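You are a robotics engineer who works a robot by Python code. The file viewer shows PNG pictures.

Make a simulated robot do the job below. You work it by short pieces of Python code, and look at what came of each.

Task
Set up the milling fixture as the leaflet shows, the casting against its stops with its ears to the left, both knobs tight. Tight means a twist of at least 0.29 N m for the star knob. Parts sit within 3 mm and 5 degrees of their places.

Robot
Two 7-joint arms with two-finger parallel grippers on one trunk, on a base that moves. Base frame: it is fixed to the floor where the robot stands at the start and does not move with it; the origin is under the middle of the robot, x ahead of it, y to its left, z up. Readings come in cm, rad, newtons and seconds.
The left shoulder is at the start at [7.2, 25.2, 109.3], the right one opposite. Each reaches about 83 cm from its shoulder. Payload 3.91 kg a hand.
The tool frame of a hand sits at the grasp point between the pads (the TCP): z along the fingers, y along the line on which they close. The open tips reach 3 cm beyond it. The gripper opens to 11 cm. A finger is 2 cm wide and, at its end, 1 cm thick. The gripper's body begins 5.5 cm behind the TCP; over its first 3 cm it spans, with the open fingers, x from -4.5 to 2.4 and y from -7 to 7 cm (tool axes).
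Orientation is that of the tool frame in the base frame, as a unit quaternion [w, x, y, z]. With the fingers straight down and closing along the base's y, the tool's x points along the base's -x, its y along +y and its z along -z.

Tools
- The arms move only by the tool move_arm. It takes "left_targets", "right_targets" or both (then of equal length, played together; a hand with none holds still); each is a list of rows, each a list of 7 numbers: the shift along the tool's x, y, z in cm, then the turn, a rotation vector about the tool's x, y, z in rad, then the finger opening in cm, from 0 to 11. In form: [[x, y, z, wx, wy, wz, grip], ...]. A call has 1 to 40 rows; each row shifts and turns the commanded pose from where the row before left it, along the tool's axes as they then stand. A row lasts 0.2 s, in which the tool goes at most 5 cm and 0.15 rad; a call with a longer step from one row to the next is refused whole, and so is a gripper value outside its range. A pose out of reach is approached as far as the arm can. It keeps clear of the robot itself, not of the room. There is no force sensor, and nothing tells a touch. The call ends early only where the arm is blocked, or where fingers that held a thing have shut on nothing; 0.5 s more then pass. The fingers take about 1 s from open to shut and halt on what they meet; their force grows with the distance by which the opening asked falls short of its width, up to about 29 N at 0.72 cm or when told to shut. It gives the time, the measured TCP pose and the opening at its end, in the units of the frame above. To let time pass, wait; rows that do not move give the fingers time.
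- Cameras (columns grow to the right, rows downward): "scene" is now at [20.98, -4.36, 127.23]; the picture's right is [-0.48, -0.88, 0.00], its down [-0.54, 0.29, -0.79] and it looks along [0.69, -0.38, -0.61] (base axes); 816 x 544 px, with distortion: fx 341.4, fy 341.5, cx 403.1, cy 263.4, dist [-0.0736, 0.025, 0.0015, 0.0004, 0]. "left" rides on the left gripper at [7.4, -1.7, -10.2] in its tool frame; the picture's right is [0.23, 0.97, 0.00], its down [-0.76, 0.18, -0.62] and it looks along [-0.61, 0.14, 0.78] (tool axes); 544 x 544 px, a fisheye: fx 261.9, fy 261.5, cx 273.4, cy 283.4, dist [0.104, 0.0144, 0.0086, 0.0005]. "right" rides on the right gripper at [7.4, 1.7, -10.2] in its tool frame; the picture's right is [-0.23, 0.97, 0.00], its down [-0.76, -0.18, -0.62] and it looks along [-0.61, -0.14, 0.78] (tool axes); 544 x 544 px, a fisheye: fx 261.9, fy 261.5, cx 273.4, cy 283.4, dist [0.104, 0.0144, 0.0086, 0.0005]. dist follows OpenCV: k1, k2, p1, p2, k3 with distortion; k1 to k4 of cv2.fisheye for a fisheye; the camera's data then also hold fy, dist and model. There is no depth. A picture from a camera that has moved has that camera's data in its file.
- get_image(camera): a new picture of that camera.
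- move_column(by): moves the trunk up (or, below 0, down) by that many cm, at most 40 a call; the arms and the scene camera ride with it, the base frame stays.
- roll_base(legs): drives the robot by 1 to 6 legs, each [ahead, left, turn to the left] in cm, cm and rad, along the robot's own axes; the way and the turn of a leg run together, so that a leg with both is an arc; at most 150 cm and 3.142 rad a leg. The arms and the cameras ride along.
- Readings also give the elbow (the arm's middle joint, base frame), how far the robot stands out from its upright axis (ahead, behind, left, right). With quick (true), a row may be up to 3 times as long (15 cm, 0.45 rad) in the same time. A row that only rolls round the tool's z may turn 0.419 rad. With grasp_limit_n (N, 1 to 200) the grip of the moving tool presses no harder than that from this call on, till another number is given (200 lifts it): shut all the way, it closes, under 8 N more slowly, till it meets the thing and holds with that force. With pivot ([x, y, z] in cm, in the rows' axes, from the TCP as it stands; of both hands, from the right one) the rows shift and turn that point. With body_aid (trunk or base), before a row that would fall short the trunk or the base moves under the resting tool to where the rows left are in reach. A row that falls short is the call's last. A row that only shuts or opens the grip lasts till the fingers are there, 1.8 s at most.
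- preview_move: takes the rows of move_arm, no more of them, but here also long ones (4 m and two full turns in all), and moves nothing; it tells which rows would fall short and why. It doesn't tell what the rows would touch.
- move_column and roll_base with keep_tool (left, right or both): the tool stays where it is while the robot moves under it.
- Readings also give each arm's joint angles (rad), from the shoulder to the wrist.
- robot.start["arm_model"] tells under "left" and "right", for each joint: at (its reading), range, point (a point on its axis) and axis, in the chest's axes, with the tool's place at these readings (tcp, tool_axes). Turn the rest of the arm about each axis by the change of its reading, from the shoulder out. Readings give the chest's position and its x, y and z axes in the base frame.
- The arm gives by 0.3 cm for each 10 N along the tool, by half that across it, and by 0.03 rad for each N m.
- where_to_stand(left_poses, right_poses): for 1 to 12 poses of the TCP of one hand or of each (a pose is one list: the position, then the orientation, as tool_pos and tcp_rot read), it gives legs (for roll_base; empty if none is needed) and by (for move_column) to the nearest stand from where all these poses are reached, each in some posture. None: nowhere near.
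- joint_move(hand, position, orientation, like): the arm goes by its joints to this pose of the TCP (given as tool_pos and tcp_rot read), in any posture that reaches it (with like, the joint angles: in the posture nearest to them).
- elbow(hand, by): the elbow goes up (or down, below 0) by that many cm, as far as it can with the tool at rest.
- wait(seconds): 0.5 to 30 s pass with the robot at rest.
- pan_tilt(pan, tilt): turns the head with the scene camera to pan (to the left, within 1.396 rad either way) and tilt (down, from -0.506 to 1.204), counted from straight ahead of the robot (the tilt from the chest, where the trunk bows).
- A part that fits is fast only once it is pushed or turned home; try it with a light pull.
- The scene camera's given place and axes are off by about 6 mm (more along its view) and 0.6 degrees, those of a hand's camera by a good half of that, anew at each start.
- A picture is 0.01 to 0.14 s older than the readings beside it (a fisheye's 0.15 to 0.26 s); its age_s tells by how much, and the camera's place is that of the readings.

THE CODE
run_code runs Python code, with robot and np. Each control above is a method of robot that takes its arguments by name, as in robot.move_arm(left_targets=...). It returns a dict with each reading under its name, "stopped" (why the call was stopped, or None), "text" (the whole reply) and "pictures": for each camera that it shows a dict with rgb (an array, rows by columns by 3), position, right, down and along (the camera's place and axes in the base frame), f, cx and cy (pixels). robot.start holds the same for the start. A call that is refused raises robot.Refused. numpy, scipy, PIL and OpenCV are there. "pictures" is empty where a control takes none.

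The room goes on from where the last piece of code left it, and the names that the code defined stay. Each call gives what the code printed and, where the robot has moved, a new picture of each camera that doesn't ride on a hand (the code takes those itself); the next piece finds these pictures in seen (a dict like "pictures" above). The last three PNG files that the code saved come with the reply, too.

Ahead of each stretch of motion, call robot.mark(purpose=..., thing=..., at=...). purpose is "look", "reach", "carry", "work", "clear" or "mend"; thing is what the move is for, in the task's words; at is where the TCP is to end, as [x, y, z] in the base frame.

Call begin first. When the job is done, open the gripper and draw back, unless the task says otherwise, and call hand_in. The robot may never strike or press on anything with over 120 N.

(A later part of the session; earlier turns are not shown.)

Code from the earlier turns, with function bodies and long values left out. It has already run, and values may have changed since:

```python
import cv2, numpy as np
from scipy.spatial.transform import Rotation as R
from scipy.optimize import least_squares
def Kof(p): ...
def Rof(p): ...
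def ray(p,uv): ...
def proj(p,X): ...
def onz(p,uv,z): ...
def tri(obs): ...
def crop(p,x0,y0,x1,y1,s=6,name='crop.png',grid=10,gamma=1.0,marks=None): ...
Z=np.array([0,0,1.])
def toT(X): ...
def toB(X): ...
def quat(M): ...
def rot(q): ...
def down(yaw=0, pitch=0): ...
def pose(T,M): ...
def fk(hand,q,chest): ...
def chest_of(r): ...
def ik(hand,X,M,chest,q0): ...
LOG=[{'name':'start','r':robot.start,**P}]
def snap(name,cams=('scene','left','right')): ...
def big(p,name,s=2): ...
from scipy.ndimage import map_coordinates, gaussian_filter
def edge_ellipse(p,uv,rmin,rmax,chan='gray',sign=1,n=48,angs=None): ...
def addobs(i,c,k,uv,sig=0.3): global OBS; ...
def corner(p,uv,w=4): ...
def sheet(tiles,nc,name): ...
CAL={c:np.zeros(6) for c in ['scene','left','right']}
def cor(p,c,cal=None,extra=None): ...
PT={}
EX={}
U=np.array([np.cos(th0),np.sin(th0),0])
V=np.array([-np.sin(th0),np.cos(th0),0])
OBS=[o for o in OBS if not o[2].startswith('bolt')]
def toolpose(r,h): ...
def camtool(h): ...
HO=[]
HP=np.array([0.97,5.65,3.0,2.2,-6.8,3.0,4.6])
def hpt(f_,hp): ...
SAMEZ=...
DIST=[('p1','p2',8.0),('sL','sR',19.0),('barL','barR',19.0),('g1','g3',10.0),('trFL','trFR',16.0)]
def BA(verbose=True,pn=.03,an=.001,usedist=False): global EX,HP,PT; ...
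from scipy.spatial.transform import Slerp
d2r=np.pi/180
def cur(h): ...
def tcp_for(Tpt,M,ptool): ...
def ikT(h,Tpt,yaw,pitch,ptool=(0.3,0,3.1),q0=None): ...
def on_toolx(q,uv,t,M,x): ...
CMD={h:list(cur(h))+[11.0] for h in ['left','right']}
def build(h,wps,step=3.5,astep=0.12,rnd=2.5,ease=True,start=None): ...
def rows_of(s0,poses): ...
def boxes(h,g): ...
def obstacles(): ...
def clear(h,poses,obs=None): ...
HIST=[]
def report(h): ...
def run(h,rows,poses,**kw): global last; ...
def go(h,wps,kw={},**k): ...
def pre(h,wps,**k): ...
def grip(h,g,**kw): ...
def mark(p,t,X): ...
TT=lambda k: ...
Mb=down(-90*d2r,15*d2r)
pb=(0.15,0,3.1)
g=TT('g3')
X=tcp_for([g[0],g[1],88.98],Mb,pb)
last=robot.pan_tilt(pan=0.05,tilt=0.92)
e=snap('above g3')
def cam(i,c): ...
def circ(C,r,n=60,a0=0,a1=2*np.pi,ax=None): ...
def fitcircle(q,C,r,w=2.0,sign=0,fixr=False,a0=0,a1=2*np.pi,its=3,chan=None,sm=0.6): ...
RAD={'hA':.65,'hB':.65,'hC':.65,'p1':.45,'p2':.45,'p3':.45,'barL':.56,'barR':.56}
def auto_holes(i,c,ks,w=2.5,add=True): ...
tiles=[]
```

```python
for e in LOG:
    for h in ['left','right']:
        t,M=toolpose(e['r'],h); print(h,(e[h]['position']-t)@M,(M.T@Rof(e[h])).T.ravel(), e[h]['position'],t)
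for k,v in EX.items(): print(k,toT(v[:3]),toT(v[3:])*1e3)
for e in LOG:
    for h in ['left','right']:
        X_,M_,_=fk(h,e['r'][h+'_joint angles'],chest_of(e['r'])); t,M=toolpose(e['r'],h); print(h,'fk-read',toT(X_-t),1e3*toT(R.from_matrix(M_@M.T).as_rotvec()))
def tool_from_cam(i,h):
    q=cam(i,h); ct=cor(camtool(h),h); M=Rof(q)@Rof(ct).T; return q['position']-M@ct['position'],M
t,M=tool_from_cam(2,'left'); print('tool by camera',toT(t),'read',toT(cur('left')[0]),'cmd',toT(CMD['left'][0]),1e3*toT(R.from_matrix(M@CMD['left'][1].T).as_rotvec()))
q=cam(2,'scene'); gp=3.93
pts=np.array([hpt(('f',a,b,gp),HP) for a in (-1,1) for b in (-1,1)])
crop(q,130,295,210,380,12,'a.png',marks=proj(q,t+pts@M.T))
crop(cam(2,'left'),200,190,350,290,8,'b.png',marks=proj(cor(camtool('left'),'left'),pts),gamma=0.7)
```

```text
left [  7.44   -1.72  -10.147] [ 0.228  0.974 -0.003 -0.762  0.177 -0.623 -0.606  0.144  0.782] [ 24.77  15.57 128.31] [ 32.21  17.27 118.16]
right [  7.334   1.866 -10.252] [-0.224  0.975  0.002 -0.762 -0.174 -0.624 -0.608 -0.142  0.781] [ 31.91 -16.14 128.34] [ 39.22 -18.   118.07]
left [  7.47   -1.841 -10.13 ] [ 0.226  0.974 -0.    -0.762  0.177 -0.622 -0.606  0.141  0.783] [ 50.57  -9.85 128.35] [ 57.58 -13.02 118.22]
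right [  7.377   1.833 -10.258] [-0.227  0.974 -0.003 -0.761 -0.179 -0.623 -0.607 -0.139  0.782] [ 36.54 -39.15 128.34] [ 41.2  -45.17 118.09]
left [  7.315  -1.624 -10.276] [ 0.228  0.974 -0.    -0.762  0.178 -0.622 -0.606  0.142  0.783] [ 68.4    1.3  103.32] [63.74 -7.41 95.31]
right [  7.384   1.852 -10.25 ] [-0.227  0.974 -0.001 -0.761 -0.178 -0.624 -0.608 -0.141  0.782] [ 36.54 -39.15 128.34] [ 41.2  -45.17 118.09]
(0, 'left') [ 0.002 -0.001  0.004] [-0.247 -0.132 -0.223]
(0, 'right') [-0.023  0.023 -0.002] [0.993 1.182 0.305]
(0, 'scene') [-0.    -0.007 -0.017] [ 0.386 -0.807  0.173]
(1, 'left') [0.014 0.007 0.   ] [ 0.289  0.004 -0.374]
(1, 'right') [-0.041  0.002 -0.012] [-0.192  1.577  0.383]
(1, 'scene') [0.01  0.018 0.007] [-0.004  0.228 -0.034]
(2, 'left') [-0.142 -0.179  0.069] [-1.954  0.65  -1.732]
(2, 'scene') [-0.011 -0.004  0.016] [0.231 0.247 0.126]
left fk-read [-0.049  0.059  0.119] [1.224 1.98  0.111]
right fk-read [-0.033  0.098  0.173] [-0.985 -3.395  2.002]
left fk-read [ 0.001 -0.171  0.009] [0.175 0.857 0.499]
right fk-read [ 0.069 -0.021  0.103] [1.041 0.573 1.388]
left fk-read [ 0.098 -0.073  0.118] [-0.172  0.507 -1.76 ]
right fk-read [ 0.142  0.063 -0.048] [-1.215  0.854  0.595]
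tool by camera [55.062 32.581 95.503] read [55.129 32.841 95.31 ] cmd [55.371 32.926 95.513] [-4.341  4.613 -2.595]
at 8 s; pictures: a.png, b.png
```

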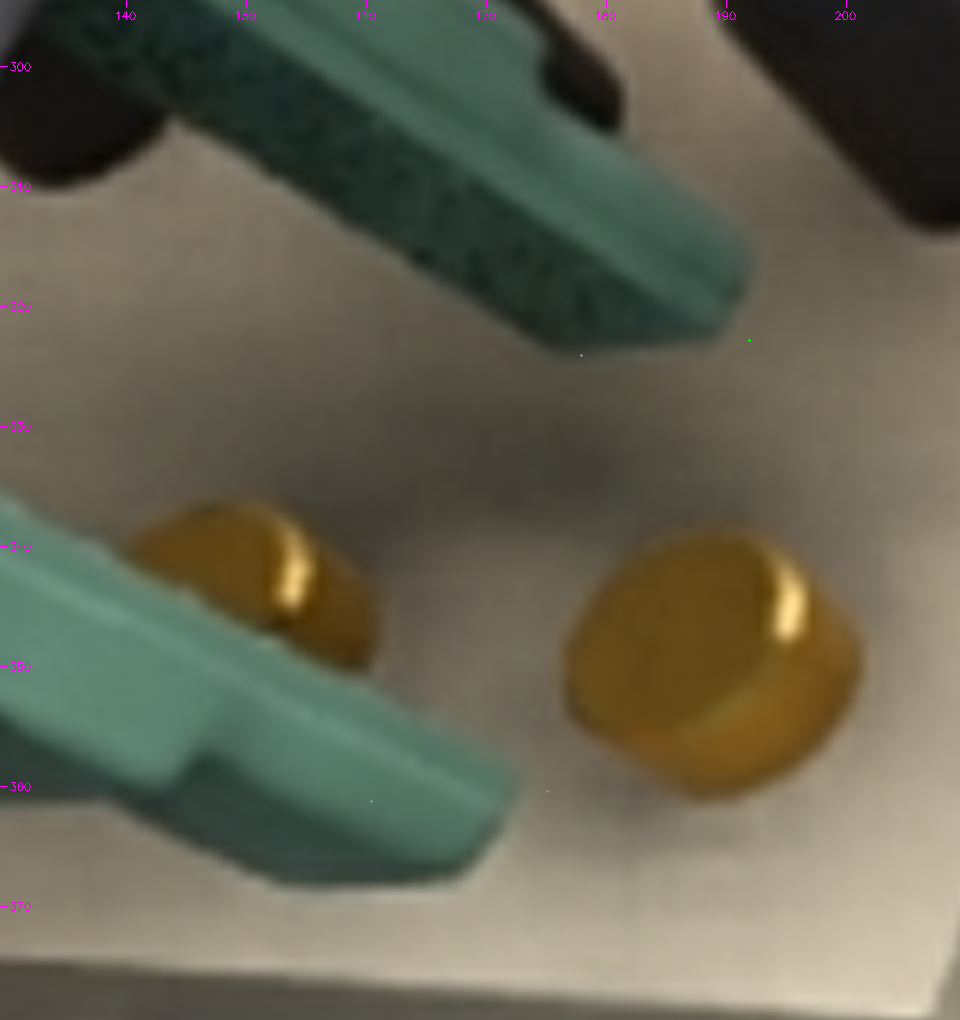

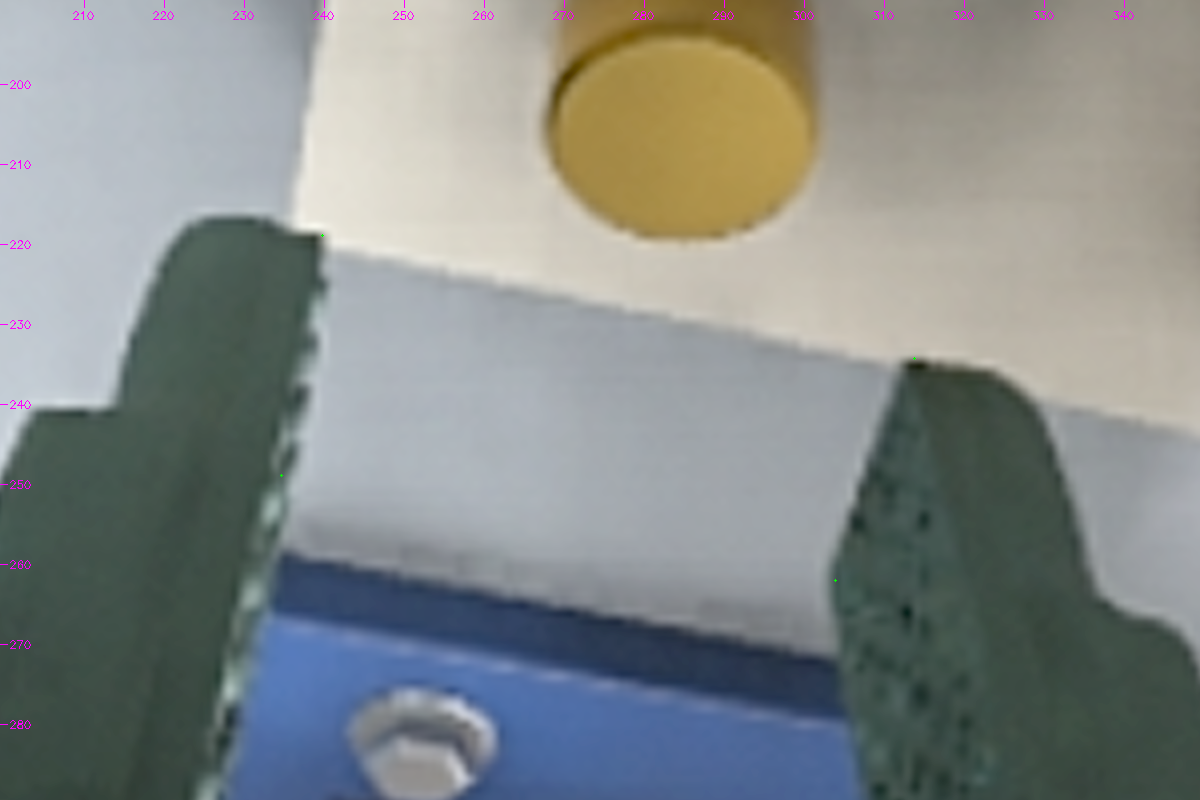

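```python
Ml=R.from_matrix(np.array([[0.227,0.974,0],[-0.762,0.1776,-0.6228],[-0.6066,0.1414,0.7824]]).T).as_matrix()
Mr=R.from_matrix(np.array([[-0.227,0.974,0],[-0.762,-0.1776,-0.6228],[-0.6066,-0.1414,0.7824]]).T).as_matrix()
MOUNT={'left':(np.array([7.4,-1.74,-10.2]),Ml),'right':(np.array([7.4,1.74,-10.2]),Mr)}
def setpose(p,pos,M):
    q=dict(p); q['position']=pos; q['right'],q['down'],q['along']=M.T; return q
def camtool(h): return setpose(LOG[0][h],*MOUNT[h])
def tool_meas(i,h):
    e=LOG[i]
    if 'tm'+h in e: return e['tm'+h]
    t,M=toolpose(e['r'],h); ts=[t];Ms=[M]
    X_,M_,_=fk(h,e['r'][h+'_joint angles'],chest_of(e['r'])); ts.append(X_);Ms.append(M_)
    if h in e:
        M2=Rof(e[h])@MOUNT[h][1].T; ts.append(e[h]['position']-M2@MOUNT[h][0]); Ms.append(M2)
    e['tm'+h]=(np.mean(ts,0),R.from_matrix(np.array(Ms)).mean().as_matrix()); return e['tm'+h]
def tool(i,h,ex=None):
    i=i%len(LOG); t,M=tool_meas(i,h)
    ex=EX.get((i,h),np.zeros(6)) if ex is None else ex
    return t+ex[:3],R.from_rotvec(ex[3:]).as_matrix()@M
def cam(i,c,cal=None,ex=None):
    i=i%len(LOG)
    if c=='scene': return cor(LOG[i][c],c,cal,EX.get((i,c)) if ex is None else ex)
    t,M=tool(i,c,ex)
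    return cor(setpose(LOG[i][c],t+M@MOUNT[c][0],M@MOUNT[c][1]),c,cal)
def ctool(i,h):
    q=cor(camtool(h),h); q['rgb']=LOG[i][h]['rgb']; return q
def BA(verbose=True,pn=.05,an=.001,usedist=False):
    global PT,EX,HP
    names=sorted({o[2] for o in OBS}); pics=sorted({(o[0],o[1]) for o in OBS}|{(o[1],o[2]) for o in HO if o[1] is not None}|{(o[1],o[0]) for o in HO if o[1] is not None}); cams=['scene','left','right']
    X0=[]
    for k in names:
        ob=[(cam(o[0],o[1]),o[3]) for o in OBS if o[2]==k]
        X0.append(PT[k] if k in PT else (tri(ob)[0] if len(ob)>1 else onz(ob[0][0],ob[0][1],90)))
    x0=np.r_[np.concatenate([CAL[c] for c in cams]),np.concatenate([EX.get(pc,np.zeros(6)) for pc in pics]),np.ravel(X0),HP]
    grp={pc:[o for o in OBS if (o[0],o[1])==pc] for pc in pics}
    gi={pc:([names.index(o[2]) for o in grp[pc]],np.array([o[3] for o in grp[pc]]),np.array([o[4] for o in grp[pc]])[:,None]) for pc in pics}
    hg={}
    for o in HO: hg.setdefault(o[:3],[]).append(o)
    def un(x):
        return {c:x[6*j:6*j+6] for j,c in enumerate(cams)},x[18:18+6*len(pics)].reshape(-1,6),x[18+6*len(pics):-7].reshape(-1,3),x[-7:]
    cache={}
    def cc(li,c,cal,ex):
        key=(li,c,cal.tobytes(),ex.tobytes())
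        if key not in cache: cache[key]=cam(li,c,cal,ex)
        return cache[key]
    def f(x,show=False):
        cal,ex,X,hp=un(x); res=[]
        for j,pc in enumerate(pics):
            if not grp[pc]: continue
            q=cc(pc[0],pc[1],cal[pc[1]],ex[j]); idx,uv,sg=gi[pc]; XX=X[idx]
            e=(np.atleast_2d(proj(q,XX))-uv)/sg; res.append(e.ravel())
            if show:
                for o,ee in zip(grp[pc],e):
                    if np.abs(ee).max()>2.5: print('  big',o[:3],ee*o[4])
        for (c,li,h),os_ in hg.items():
            XX=np.array([hpt(o[3],hp) for o in os_])
            if li is None: q=cor(camtool(c),c,cal[c])
            else:
                q=cc(li,c,cal[c],ex[pics.index((li,c))]); t,M=tool(li,h,ex[pics.index((li,h))]); XX=t+XX@M.T
            e=(np.atleast_2d(proj(q,XX))-np.array([o[4] for o in os_]))/np.array([o[5] for o in os_])[:,None]; res.append(e.ravel())
            if show:
                for o,ee in zip(os_,e):
                    if np.abs(ee).max()>2.5: print('  big',o[:4],ee*o[5])
        res.append((ex/np.array([[pn*(1.4 if pc[1]=='scene' else 1)]*3+[an*(1.4 if pc[1]=='scene' else 1)]*3 for pc in pics])).ravel())
        res.append(cal['scene']/[.4,.4,.7,.007,.007,.007]);res.append(cal['left']/[.22,.22,.35,.004,.004,.004]);res.append(cal['right']/[.22,.22,.35,.004,.004,.004])
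        res.append([(hp[2]-3)/.05,(hp[1]-5.55)/.1])
        for g in SAMEZ:
            z=np.array([X[names.index(k),2] for k in g if k in names]); res.append((z-z.mean())/0.01)
        if usedist:
            res.append([(np.linalg.norm(X[names.index(a)]-X[names.index(b)])-d)/.03 for a,b,d in DIST])
        return np.concatenate(res)
    s=least_squares(f,x0,loss='soft_l1',f_scale=2,x_scale='jac',max_nfev=12)
    cal,ex,X,HP=un(s.x); sd=un(np.sqrt(np.diag(np.linalg.pinv(s.jac.T@s.jac))))
    CAL.update(cal); PT.update(dict(zip(names,X))); EX.update(dict(zip(pics,ex)))
    f(s.x,True)
    print('cost',s.cost,len(s.fun)-len(s.x),'HP',HP,'ex rms',np.sqrt((ex**2).mean(0))*[1,1,1,1e3,1e3,1e3])
    for c in cams: print(c,cal[c][:3],np.degrees(cal[c][3:]),'sd',sd[0][c][:3],np.degrees(sd[0][c][3:]))
    for j,k in enumerate(names):
        if verbose is True or (verbose and k in verbose): print(k,toT(X[j]),sd[2][j])
HO+= [('scene',2,'left',('f',1,1,3.93),(175.8,323.9),0.6),('scene',2,'left',('f',-1,1,3.93),(189.2,322.8),0.6),('scene',2,'left',('f',-1,-1,3.93),(173,359.8),0.7),
('left',None,'left',('f',1,-1,3.93),(240,218.8),0.6),('left',None,'left',('f',1,1,3.93),(312.6,234.2),0.6),('left',None,'left',('f',-1,1,3.93),(303,261.5),0.8)]
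BA()
for k,v in EX.items(): print(k,toT(v[:3]),toT(v[3:])*1e3)
t,M=tool(2,'left'); print(toT(t),toT(tool_meas(2,'left')[0]),1e3*toT(R.from_matrix(M@CMD['left'][1].T).as_rotvec()))
```

```text
cost 31.978096457354447 209 HP [ 0.96   5.581  3.005  2.322 -6.392  2.519  4.601] ex rms [0.014 0.024 0.016 0.291 0.187 0.272]
scene [ 0.238  0.111 -0.261] [-0.212  0.063 -0.428] sd [0.063 0.075 0.075] [0.097 0.08  0.071]
left [0.007 0.087 0.312] [-0.11  -0.025  0.23 ] sd [0.015 0.039 0.058] [0.096 0.062 0.058]
right [0.207 0.275 0.276] [-0.063  0.033 -0.149] sd [0.017 0.038 0.058] [0.087 0.065 0.061]
barL [ 61.133 -17.846  89.191] [0.055 0.076 0.098]
barR [ 61.127 -36.949  89.191] [0.074 0.112 0.099]
g1 [55.619 42.424 89.701] [0.052 0.054 0.074]
g2 [55.665 37.412 89.701] [0.049 0.05  0.074]
g3 [55.623 32.434 89.701] [0.049 0.046 0.073]
hA [60.736 12.589 89.209] [0.051 0.04  0.08 ]
hB [66.755 12.586 89.208] [0.061 0.044 0.08 ]
hC [70.575  4.647 89.209] [0.062 0.053 0.08 ]
k1 [61.666 42.432 92.769] [0.061 0.053 0.071]
k2 [61.665 37.415 92.769] [0.055 0.053 0.071]
k3 [61.654 32.419 92.773] [0.052 0.048 0.07 ]
knobL [82.137 50.409 88.613] [0.371 0.082 0.255]
knobR [ 97.983 -22.327  88.546] [0.382 0.711 0.455]
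p1 [59.733  8.862 89.207] [0.048 0.041 0.079]
p2 [67.76   8.858 89.208] [0.06  0.047 0.08 ]
p3 [63.734  3.239 89.208] [0.051 0.048 0.08 ]
sL [ 63.541  15.959 106.946] [0.068 0.047 0.079]
sR [ 63.558  -3.091 106.949] [0.052 0.076 0.08 ]
trBR [64.781 29.525 88.198] [0.086 0.054 0.092]
trFL [52.755 45.546 88.197] [0.094 0.077 0.092]
trFR [52.686 29.417 88.198] [0.06  0.054 0.091]
(0, 'left') [-0.002 -0.003  0.001] [-0.042  0.037  0.055]
(0, 'right') [-0.005 -0.01  -0.008] [0.109 0.036 0.321]
(0, 'scene') [-0.03   0.004 -0.016] [-0.324  0.317 -0.34 ]
(1, 'left') [0.019 0.009 0.016] [-0.182 -0.35  -0.312]
(1, 'right') [ 0.    -0.005 -0.026] [ 0.107  0.16  -0.179]
(1, 'scene') [ 0.009  0.029 -0.009] [-0.318 -0.457 -0.052]
(2, 'left') [-0.018  0.014  0.02 ] [ 0.172  0.027 -0.12 ]
(2, 'scene') [ 0.033 -0.048  0.017] [0.313 0.324 0.472]
[55.185 32.813 95.398] [55.202 32.799 95.378] [-2.392  3.284 -1.332]
at 8 s; pictures: none, as the robot has not moved
```

```python
def sync(h,i=-1):
    t,M=tool(i,h); CMD[h][0]=t; CMD[h][1]=M
q=cam(2,'left')
for k in ['g3','g2']:
  for z in [88.2,88.35,88.5]:
    C=PT[k].copy();C[2]=z; print(k,z,proj(q,circ(C,1.05))[:,1].min())
for z in [88.2,88.35,88.5]:
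    C=PT['k3'].copy();C[2]=z; print(z,proj(q,circ(C,.9))[:,1].min())
sync('left')
g=TT('g3'); X=tcp_for([g[0],g[1],88.75],Mb,(0.15,0,3.0))
mark('reach','first rest button in the tray',X)
go('left',[(X,Mb,3.4)],step=2.5)
e=snap('at g3',('scene','left'))
t,M=tool(-1,'left'); print(toT(t),toT(X))
q=cam(-1,'left'); crop(q,220,190,340,290,8,'a.png',marks=proj(q,circ(PT['g3'],1.0)),gamma=0.7)
q=cam(-1,'scene'); crop(q,140,295,230,385,10,'b.png',marks=proj(q,circ(PT['g3'],1.0)))
```

```text
g3 88.2 180.50877346429883
g3 88.35 181.7293594092716
g3 88.5 182.96666437037283
g2 88.2 104.13605608173455
g2 88.35 104.93576581117878
g2 88.5 105.7495755750474
88.2 204.50719002693194
88.35 205.8056906022178
88.5 207.11989724031022
left t 8.8 tcp(T) [55.809 32.972 91.61 ] err [ 0.187 -0.094 -0.077] rot err mrad [-1.867 -3.953  0.096] gap 3.53 stopped None q [1.817, 1.325, -1.243, 2.443, 1.681, -1.421, -0.454]
   >> left joints allow a turn about the tool's z of: [2.443, -3.316]
[55.845 32.981 91.611] [55.623 33.066 91.687]
at 9 s; pictures: scene, a.png, b.png
```

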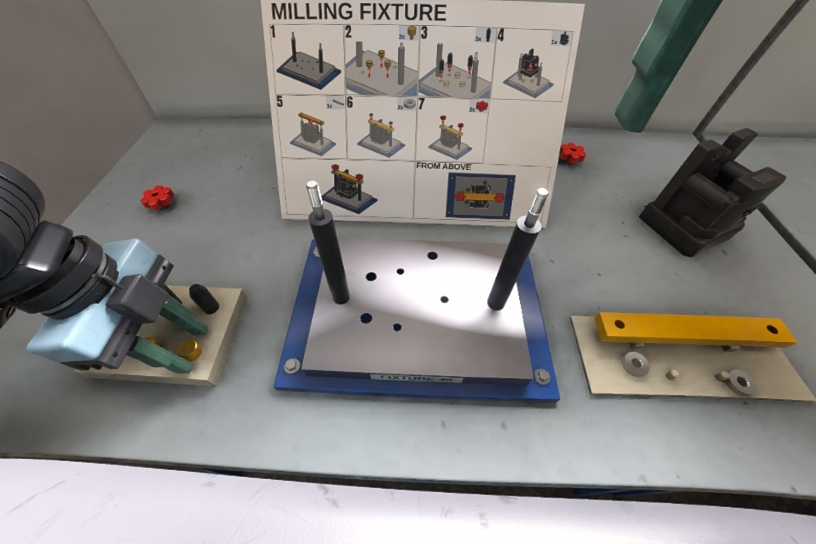

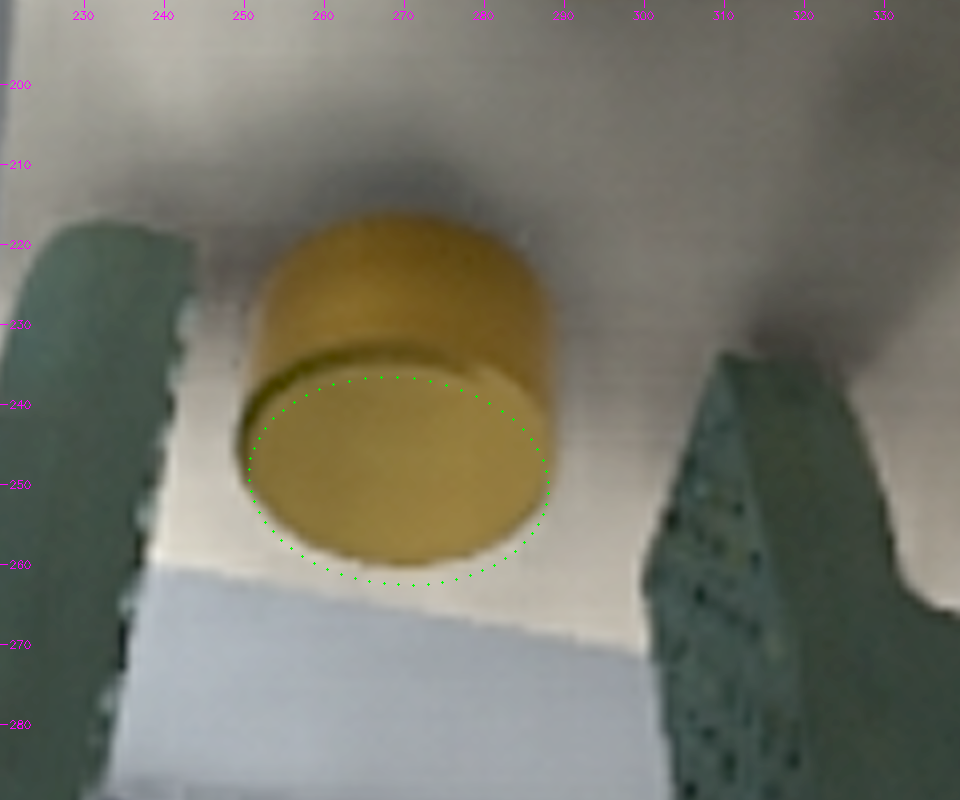

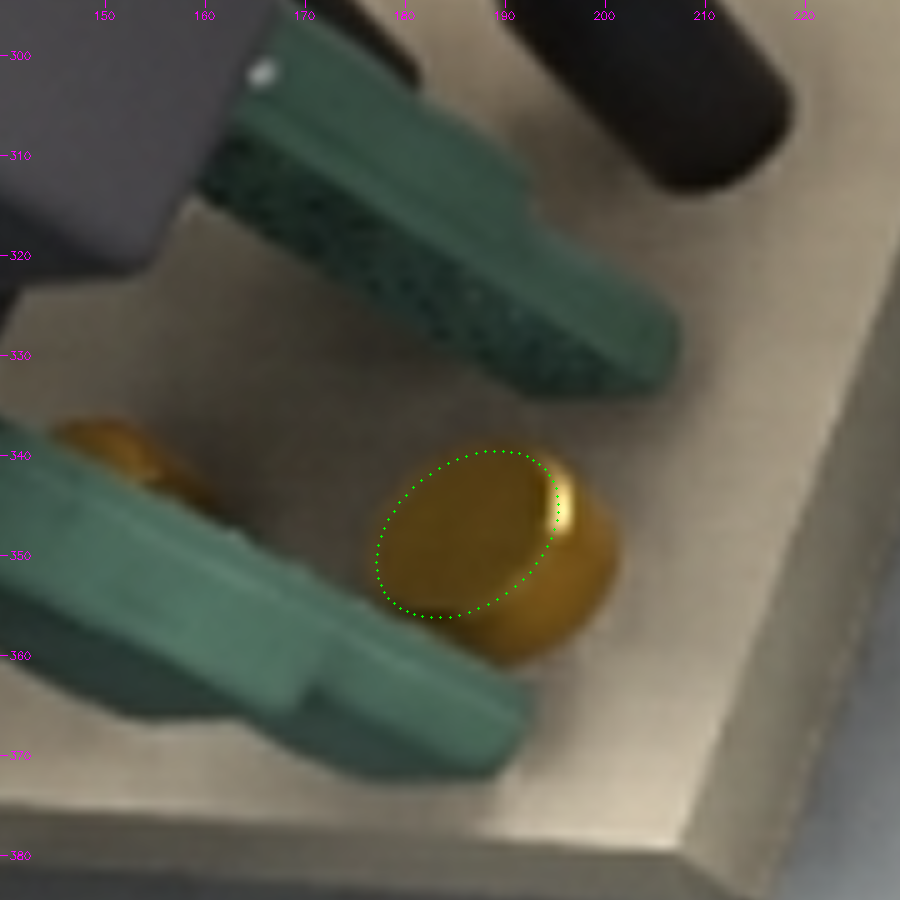

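```python
sync('left')
t0_=CMD['left'][0]; Xg=t0_+toB([-0.22,0.05,0])
poses=[(Xg,Mb,2.9),(Xg,Mb,0.0)]
run('left',rows_of(CMD['left'],poses),poses)
e=snap('grasp g3',('scene','left')); ig=len(LOG)-1
t,M=tool(-1,'left'); print(toT(t))
q=cam(-1,'left'); crop(q,220,190,340,290,8,'a.png',marks=proj(q,circ(PT['g3'],1.0)),gamma=0.7)
ptop=(PT['g3']-t)@M; print('top in tool',ptop,'axis',Z@M)
M1=down(-25*d2r,15*d2r)
hT=TT('p1'); Xh=tcp_for(hT+[0,0,1.45+2.8],M1,ptop)
wps=[(Xg+3.0*Z,Mb,0,0.5),(Xg+5.0*Z,Mb,0),(tcp_for([54.5,16,95.5],down(-55*d2r,15*d2r),ptop),down(-55*d2r,15*d2r),0),(tcp_for([57,9.5,95],M1,ptop),M1,0),(Xh,M1,0,0.7)]
pre('left',wps,rnd=2.0)
```

```text
left t 9.7 tcp(T) [55.567 32.975 91.62 ] err [-0.058 -0.056  0.009] rot err mrad [ 6.962  4.958 -1.077] gap 2.07 stopped None q [1.819, 1.319, -1.241, 2.449, 1.684, -1.433, -0.443]
   >> left joints allow a turn about the tool's z of: [2.443, -3.316]
[55.591 32.987 91.66 ]
top in tool [-0.041  0.041  2.035] axis [-0.252 -0.004 -0.968]
15 rows {'sL': (1.28, 14, 'body'), 'sR': (5.97, 14, 'body'), 'leaf': (17.07, 14, 'fin')}
every row is in reach
at 10 s; pictures: scene, a.png
```

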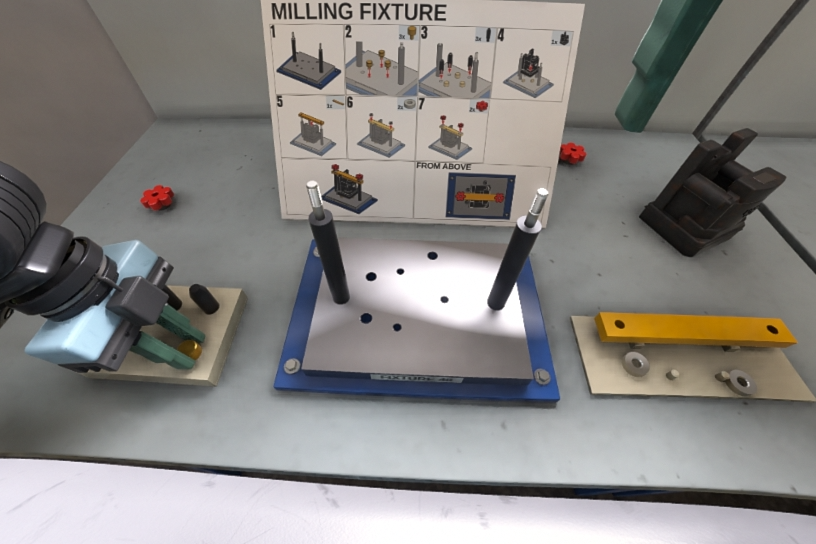

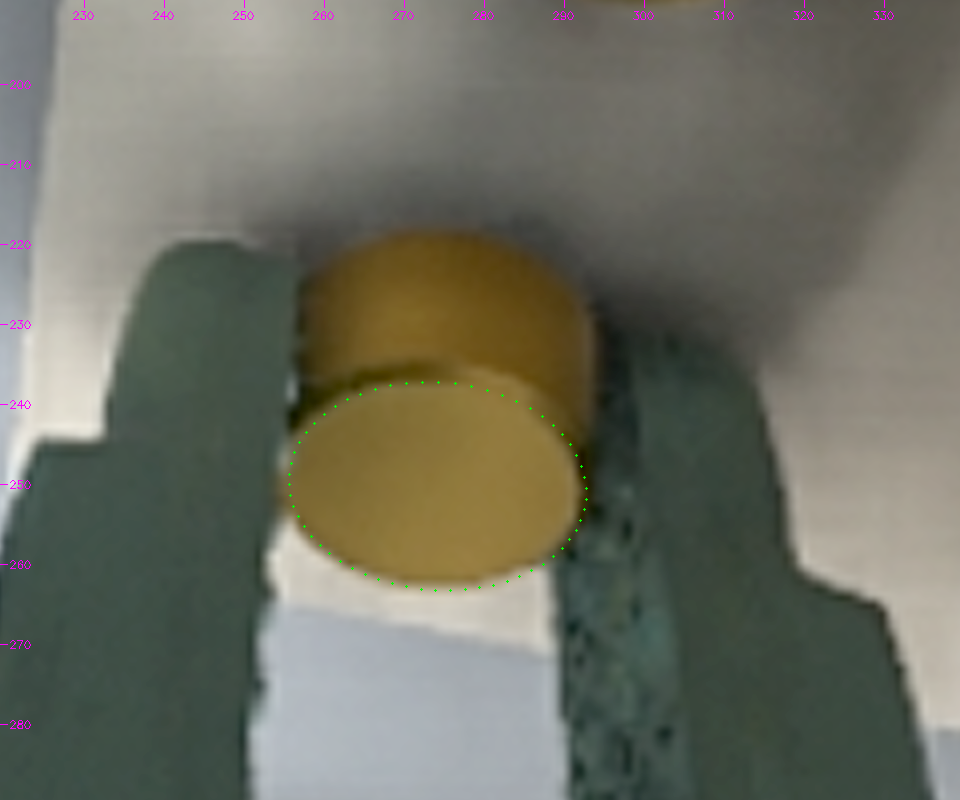

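```python
mark('carry','first rest button to the front small hole',tcp_for(hT+[0,0,1.45],M1,ptop))
go('left',wps,rnd=2.0)
e=snap('hover p1',('scene','left'))
big(e['left'],'left.png')
t,M=tool(-1,'left'); print(toT(t))
q=cam(-1,'left'); crop(q,220,160,340,290,8,'a.png',marks=np.vstack([proj(q,circ(t+M@ptop,1.0)),proj(q,circ(PT['p1'],0.47))]),gamma=0.7)
q=cam(-1,'scene'); crop(q,340,270,440,370,9,'b.png',marks=np.vstack([proj(q,circ(t+M@ptop,1.0)),proj(q,circ(PT['p1'],0.47))]))
```

```text
left t 11.9 tcp(T) [54.63  15.438 97.43 ] err [-4.573  6.373  2.018] rot err mrad [   4.294    3.27  -437.095] gap 0.02 stopped stopped in row 10 (left hand): the held thing left the tool; the commanded pose is now the measured one q [2.103, 0.597, -1.304, 2.45, 1.566, -1.6, 0.99]
   >> left joints allow a turn about the tool's z of: [3.84, -1.92]
   >> stopped in row 10 (left hand): the held thing left the tool; the commanded pose is now the measured one
[54.616 15.437 97.513]
at 12 s; pictures: scene, left.png, a.png, b.png
```

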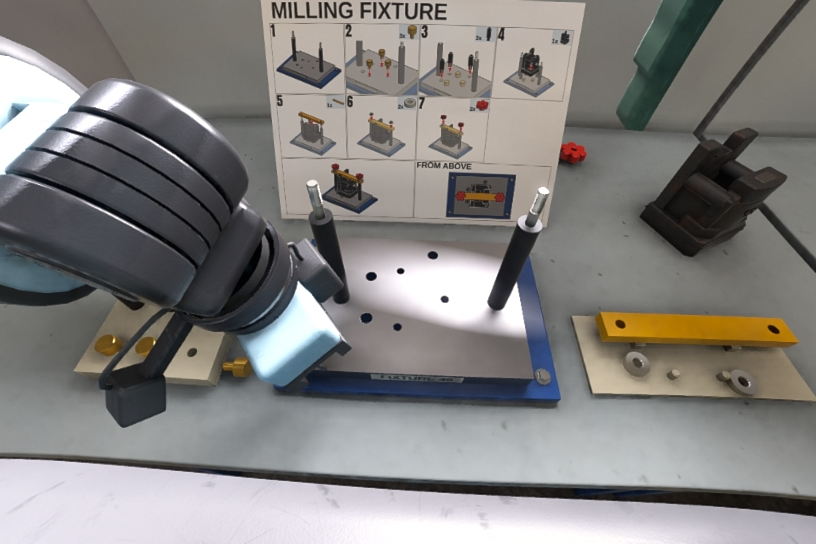

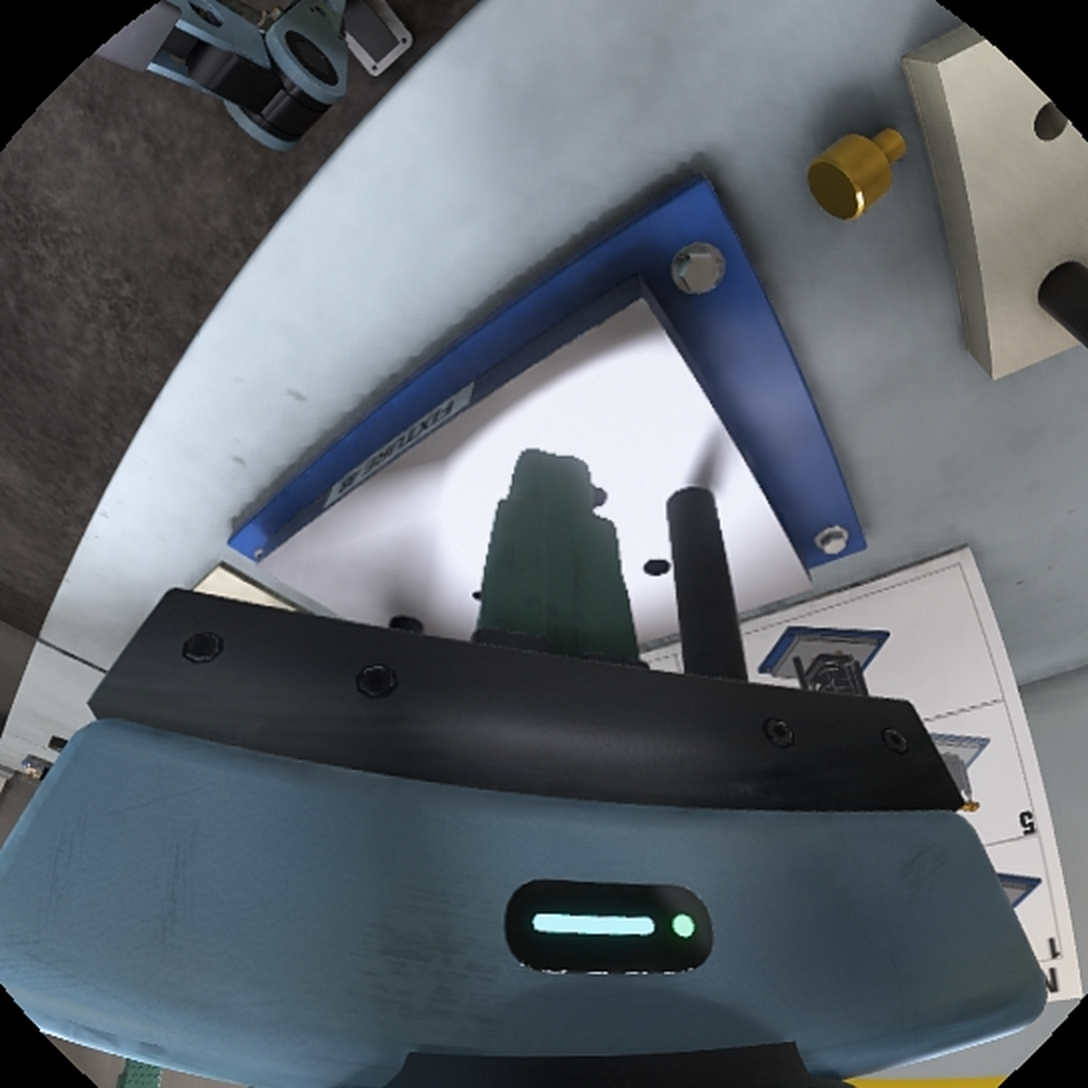

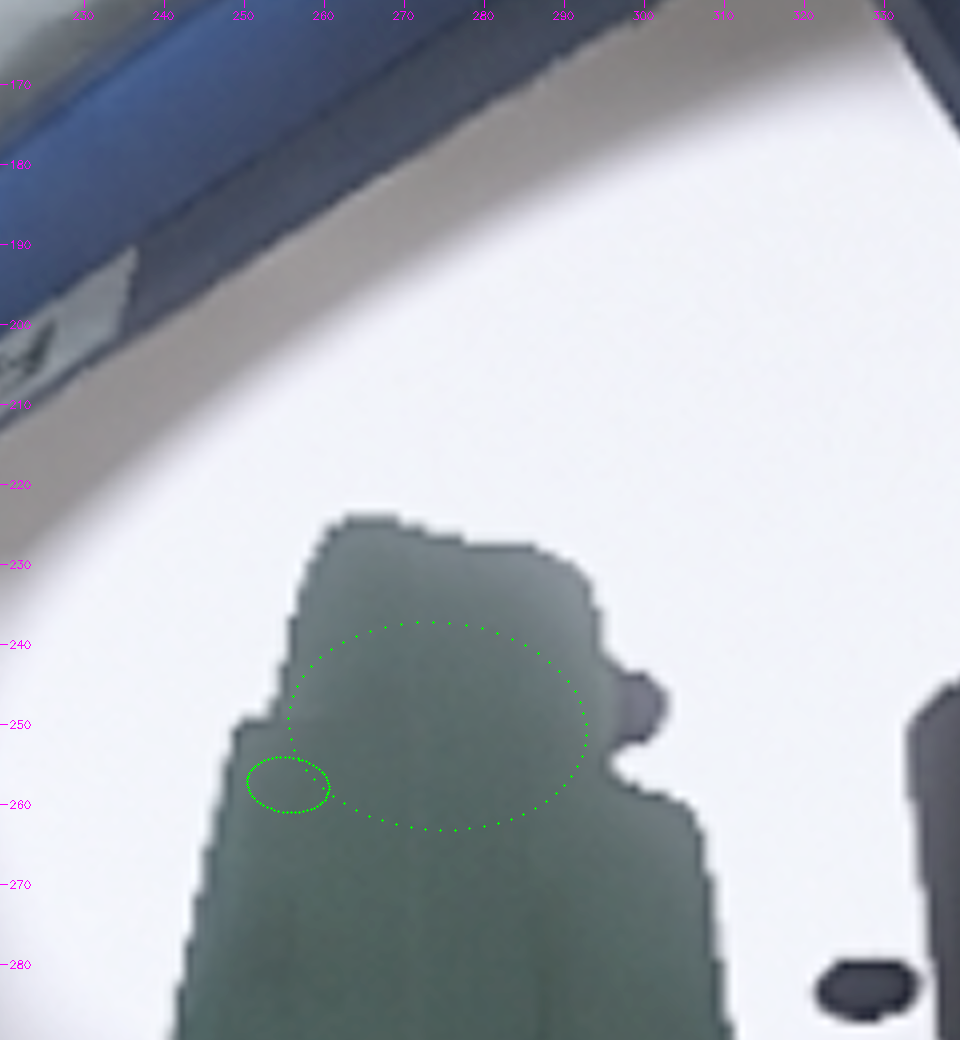

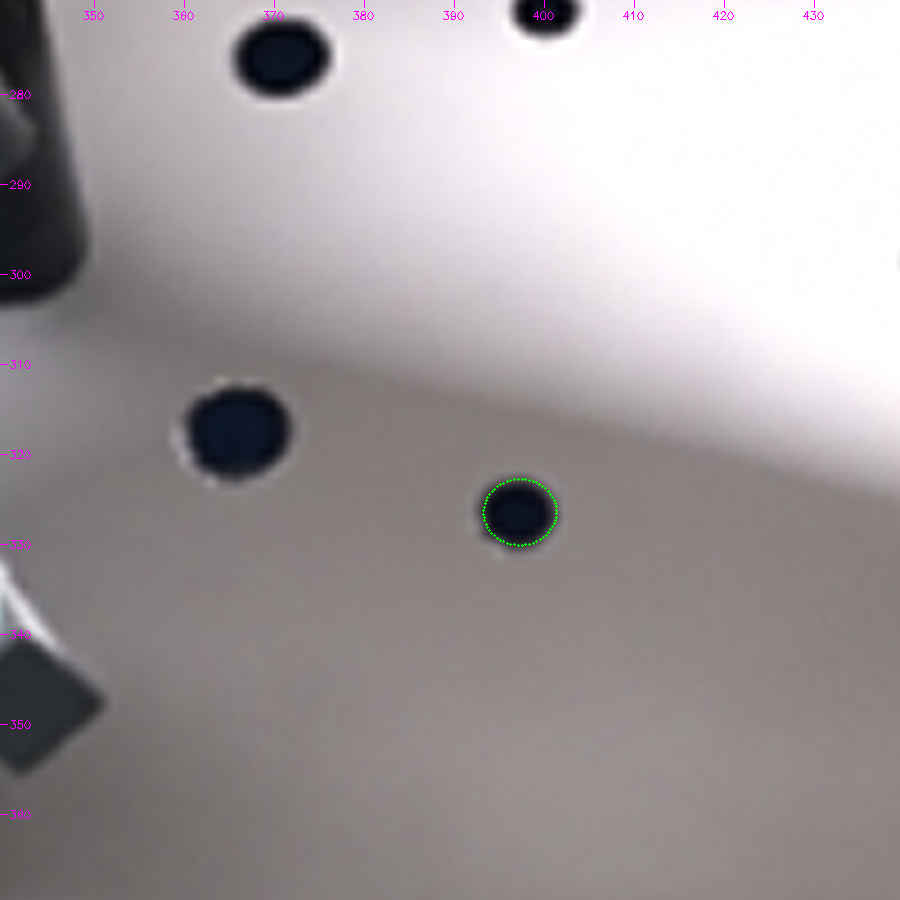

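```python
CMD['left']=[*tool(-1,'left'),0.0]
i5=len(LOG)-1
auto_holes(i5,'scene',RAD.keys()); auto_holes(i5,'left',['hB'])
def contour(q,uv,half,score,thr,up=4):
    x0,y0=int(uv[0]-half),int(uv[1]-half)
    c=crop(q,x0,y0,x0+2*half,y0+2*half,up,None,grid=0).astype(float)
    m=(score(c)>thr).astype(np.uint8)
    m=cv2.morphologyEx(m,cv2.MORPH_CLOSE,np.ones((5,5),np.uint8))
    cs,_=cv2.findContours(m,cv2.RETR_EXTERNAL,cv2.CHAIN_APPROX_NONE)
    ctr=(half*up,half*up)
    cs=max(cs,key=lambda k:cv2.pointPolygonTest(k,ctr,True)+0.02*len(k))[:,0,:].astype(float)
    return ((cs+0.5)/up-0.5+[x0,y0])[::4]
gold=lambda c:(c[...,0]-c[...,2])
def basis(a):
    a=a/np.linalg.norm(a); e=np.cross(a,[0.3,0.5,0.81]); e/=np.linalg.norm(e); return e,np.cross(a,e)
def hulls(q,C,a,parts):
    ax=basis(a); a=a/np.linalg.norm(a); H=[]
    for part in parts:
        uv=np.vstack([proj(q,circ(C+s*a,r,48,ax=ax)) for s,r in part])
        H.append(uv[cv2.convexHull(uv.astype(np.float32),returnPoints=False)[:,0]])
    return H
def sdpoly(H,pts):
    e=np.roll(H,-1,0)-H; n=np.c_[e[:,1],-e[:,0]]; n/=np.linalg.norm(n,axis=1)[:,None]+1e-12
    if ((H-H.mean(0))*n).sum()<0: n=-n
    return (pts@n.T-(H*n).sum(1)).max(1)
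def silres(q,C,a,parts,pts): return np.min([sdpoly(H,pts) for H in hulls(q,C,a,parts)],0)
def btn(r=1.1,h=1.45,rs=0.45,ls=1.3): return [[(0,r),(h-.1,r),(h,r-.1)],[(0.1,rs),(-ls+.1,rs),(-ls,rs-.1)]]  # origin: underside of head, axis up
qs=[cam(i5,'left'),cam(i5,'scene')]
cs=[contour(qs[0],(428,87),32,gold,20),contour(qs[1],(236,368),20,gold,32)]
cs[1]=cs[1][cs[1][:,0]>222]
C0,_=tri([(qs[0],(436,80)),(qs[1],(234,368))]); print(toT(C0))
def fr(x):
    a=toB([np.sin(x[3]),-np.cos(x[3]),x[4]])
    return np.concatenate([silres(q,x[:3],a,btn(*x[5:9]),c) for q,c in zip(qs,cs)]+[[x[4]*100]])
so=least_squares(fr,np.r_[C0,0,0,1.1,1.45,.45,1.3],loss='cauchy',f_scale=0.4,diff_step=None)
x=so.x; print(toT(x[:3]),x[3:],np.median(np.abs(so.fun)))
aB=toB([np.sin(x[3]),-np.cos(x[3]),x[4]]); CB=x[:3]; yawB=x[3]
tl=[crop(qs[0],390,50,470,130,9,None,marks=np.vstack(hulls(qs[0],CB,aB,btn(*x[5:9])))),crop(qs[1],216,348,256,388,18,None,marks=np.vstack(hulls(qs[1],CB,aB,btn(*x[5:9]))))]
sheet(tl,2,'a.png')
C,r,res,pts=fitcircle(qs[0],onz(qs[0],(525,60),88.25),0.5,sign=1); print('tray hole',toT(C),r,res)
crop(qs[1],80,220,370,440,5,'b.png')
```

```text
5 scene hA d [-0.024  0.021] r 0.674 res 0.1 60
5 scene hB d [-0.029  0.041] r 0.682 res 0.09 60
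5 scene hC d [-0.013  0.033] r 0.676 res 0.1 60
5 scene p1 d [-0.032  0.027] r 0.47 res 0.07 60
5 scene p2 d [-0.029  0.046] r 0.468 res 0.01 60
5 scene p3 d [-0.029  0.045] r 0.485 res 0.09 60
5 scene barL d [-0.024  0.022] r 0.579 res 0.09 60
5 scene barR d [-0.023  0.014] r 0.58 res 0.06 60
5 left hB d [ 0.053 -0.083] r 0.686 res 0.15 60
[54.181 26.858 88.406]
[53.977 26.35  89.196] [-0.016  0.505  0.978  1.26   0.453  1.436] 0.16985482127410023
tray hole [55.672 32.514 88.25 ] 0.5715858682566095 0.08208343366026799
at 12 s; pictures: a.png, b.png
```

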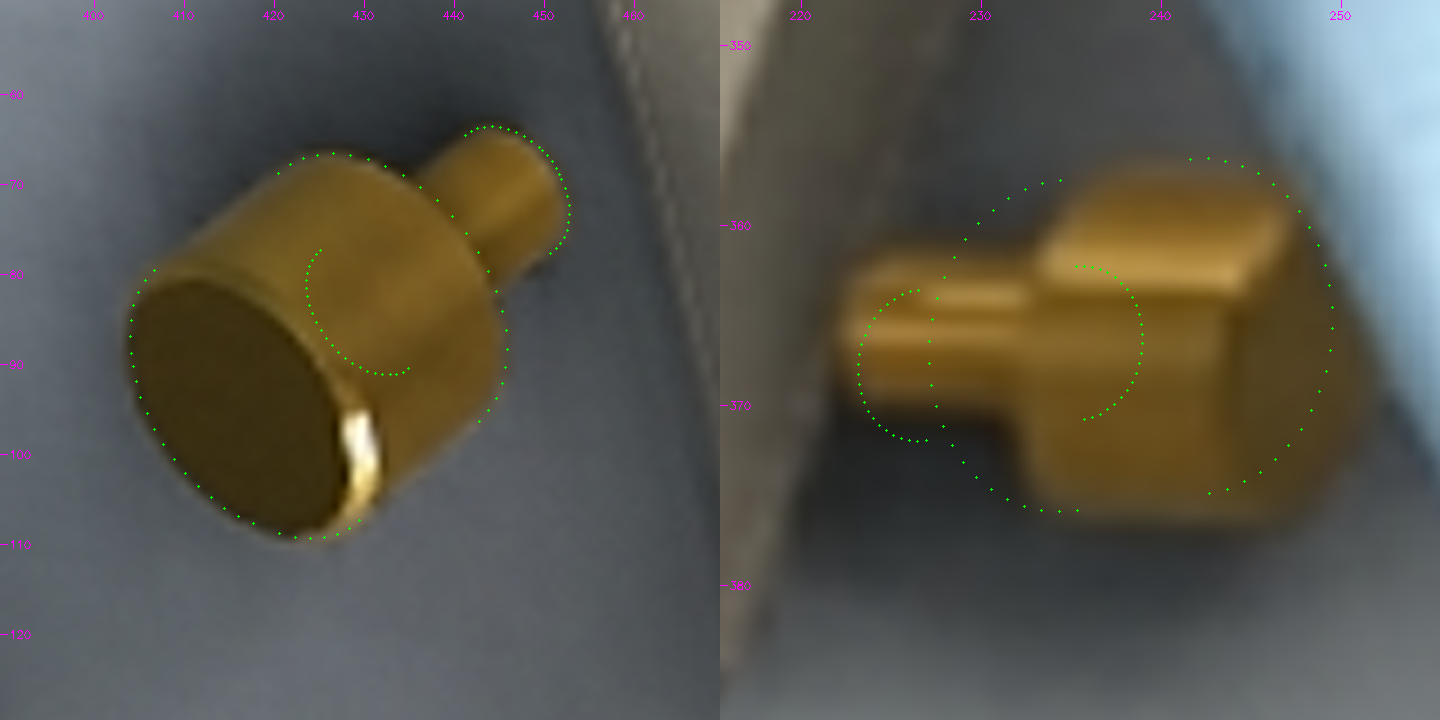

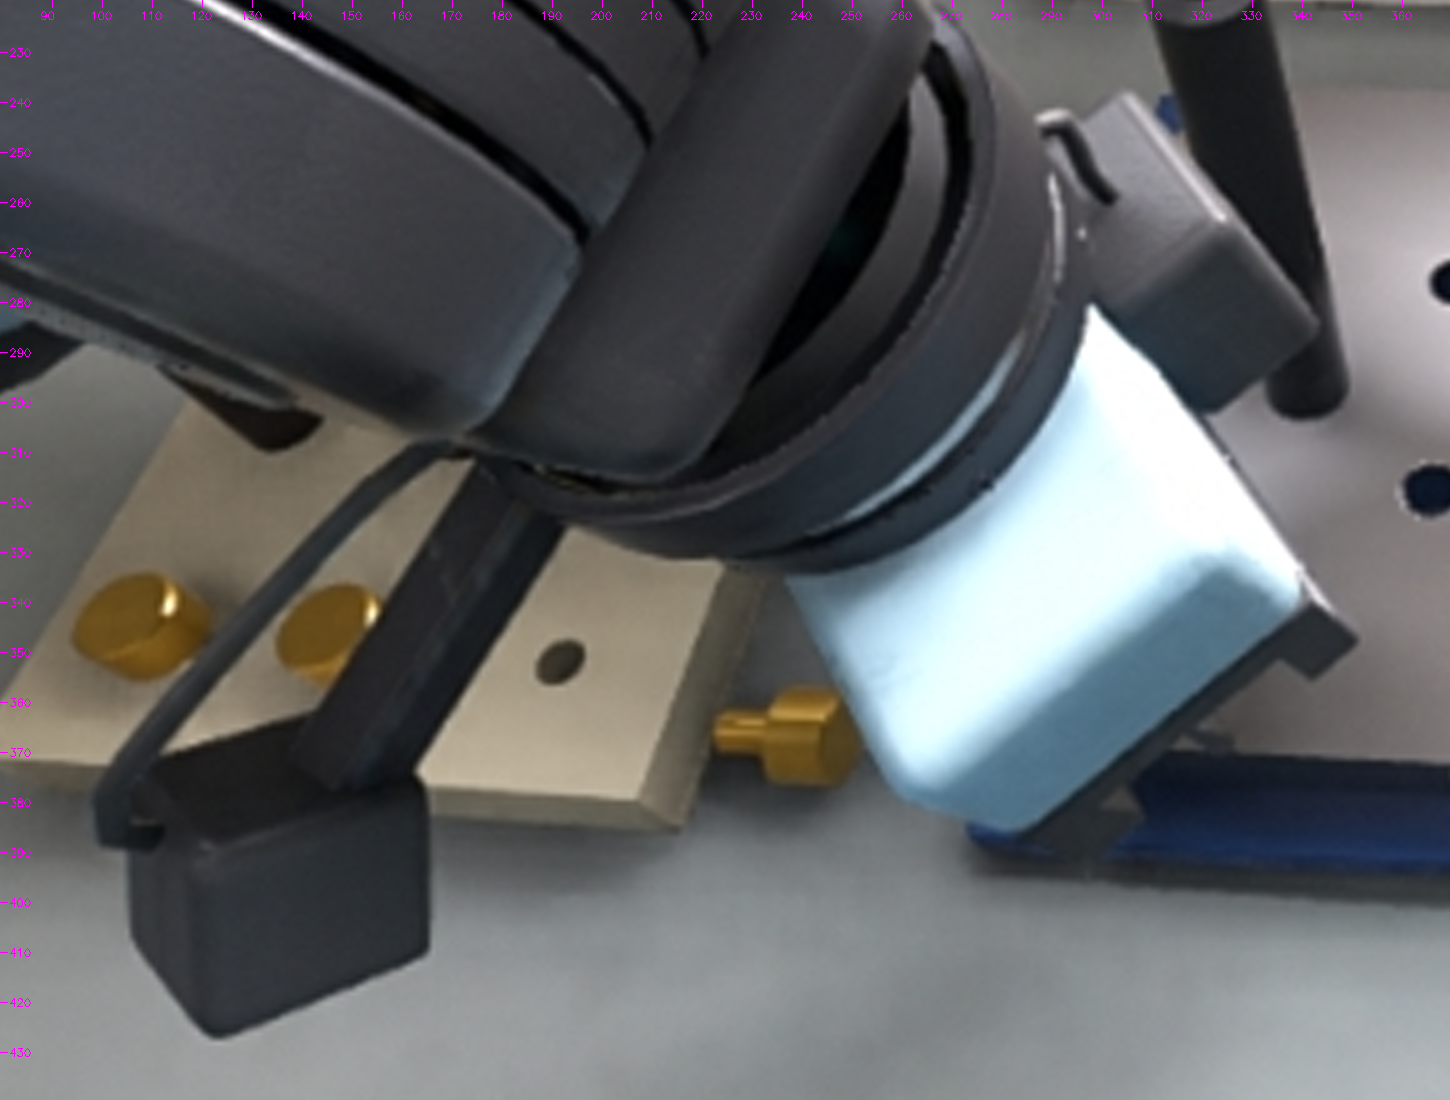

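```python
def fr(x):
    a=toB([np.sin(x[3]),-np.cos(x[3]),0])
    return np.concatenate([silres(q,x[:3],a,btn(*x[4:8]),c) for q,c in zip(qs,cs)])
so=least_squares(fr,np.r_[toB([54.5,27.3,87.2]),0,1.1,1.45,.45,1.3],loss='soft_l1',f_scale=0.4)
x=so.x; print(toT(x[:3]),x[3:],np.median(np.abs(so.fun)))
aB=toB([np.sin(x[3]),-np.cos(x[3]),0]); CB=x[:3].copy(); yawB=x[3]
tl=[crop(qs[0],390,50,470,130,9,None,marks=np.vstack(hulls(qs[0],CB,aB,btn(*x[4:8])))),crop(qs[1],216,348,256,388,18,None,marks=np.vstack(hulls(qs[1],CB,aB,btn(*x[4:8]))))]
sheet(tl,2,'a.png')
for (i,c,k,uv) in [(0,'scene','trFR',(307.8,326.5)),(1,'scene','trBR',(141.5,432.5)),(i5,'scene','trFR',(215.5,385.3))]:
    q=cam(i,c); zs=np.arange(85,88,.02); d=[np.linalg.norm(proj(q,[*PT[k][:2],z])-uv) for z in zs]; print('table z',zs[np.argmin(d)],min(d))
T=toT(CB)
for y,p_ in [(-90,-45),(-90,-40),(-90,-35),(90,35)]: ikT('left',T,y,p_,(0,0,2.5))
for y,p_ in [(-90,-45),(90,35)]: ikT('right',T,y,p_,(0,0,2.5))
for T2,y,p_ in [((59.7,8.9,90),-30,45),((59.7,8.9,90),-45,50),((59.7,8.9,90),-60,50),((63.7,3.2,90),-45,50),((63.7,3.2,90),-35,50),((67.7,8.9,90),10,50)]: ikT('left',T2,y,p_)
for p_ in [-45,-40]:
    Mp=down(-90*d2r+yawB,p_*d2r); Xp=CB+0.7*aB-Mp@[0,0,2.3]
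    pre('left',[(Xp+8*Z,Mp,4),(Xp,Mp,4)])
```

```text
[53.893 26.622 89.25 ] [0.205 0.971 1.67  0.437 0.913] 0.6555933513417642
table z 85.95999999999981 0.21744596409623557
table z 85.85999999999983 0.7729187917722687
table z 86.25999999999975 0.19503341965663218
left [53.893 26.622 89.25 ] -90 -45 [ 2.312  0.301 -1.929  2.241  1.815 -1.957  0.354] 0.0 elbow [ 61.  39. 115.]
left [53.893 26.622 89.25 ] -90 -40 [ 2.276  0.372 -1.859  2.279  1.777 -1.957  0.341] 0.0 elbow [ 61.  42. 114.]
left [53.893 26.622 89.25 ] -90 -35 [ 2.234  0.443 -1.784  2.315  1.741 -1.957  0.322] 0.0 elbow [ 60.  44. 113.]
left [53.893 26.622 89.25 ] 90 35 [ 2.917 -0.013 -2.488  2.185  2.177 -1.138  2.952] 4.23 elbow [ 53.  30. 132.]
right [53.893 26.622 89.25 ] -90 -45 [ 1.47   0.027 -1.22   2.02  -2.186  1.309  0.144] 0.0 elbow [ 56. -16.  91.]
right [53.893 26.622 89.25 ] 90 35 [ 2.042  0.017 -1.602  1.941 -1.868  0.992 -2.729] 0.0 elbow [ 61. -16. 107.]
left (59.7, 8.9, 90) -30 45 [ 2.435  0.316 -1.979  2.463  0.75  -1.274  1.88 ] 2.72 elbow [ 60.  40. 119.]
left (59.7, 8.9, 90) -45 50 [ 2.362  0.52  -2.025  2.463  0.541 -0.987  1.585] 3.75 elbow [ 58.  47. 116.]
left (59.7, 8.9, 90) -60 50 [ 2.179  0.751 -1.859  2.463  0.704 -0.774  1.043] 1.94 elbow [ 55.  53. 111.]
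left (63.7, 3.2, 90) -45 50 [ 1.792  0.474 -1.48   2.377  0.562 -1.327  1.135] 0.0 elbow [ 58.  45. 100.]
left (63.7, 3.2, 90) -35 50 [ 1.835  0.38  -1.537  2.377  0.499 -1.511  1.348] 0.0 elbow [ 60.  42. 101.]
left (67.7, 8.9, 90) 10 50 [ 2.081  0.158 -1.721  2.17   0.741 -1.957  2.1  ] 0.0 elbow [ 62.  35. 108.]
14 rows {'sL': (0.4, 9, 'body'), 'sR': (7.73, 13, 'wrist'), 'leaf': (17.22, 13, 'body')}
every row is in reach
13 rows {'sL': (0.48, 12, 'body'), 'sR': (9.46, 12, 'wrist'), 'leaf': (17.48, 12, 'body')}
every row is in reach
at 12 s; pictures: scene, a.png
```

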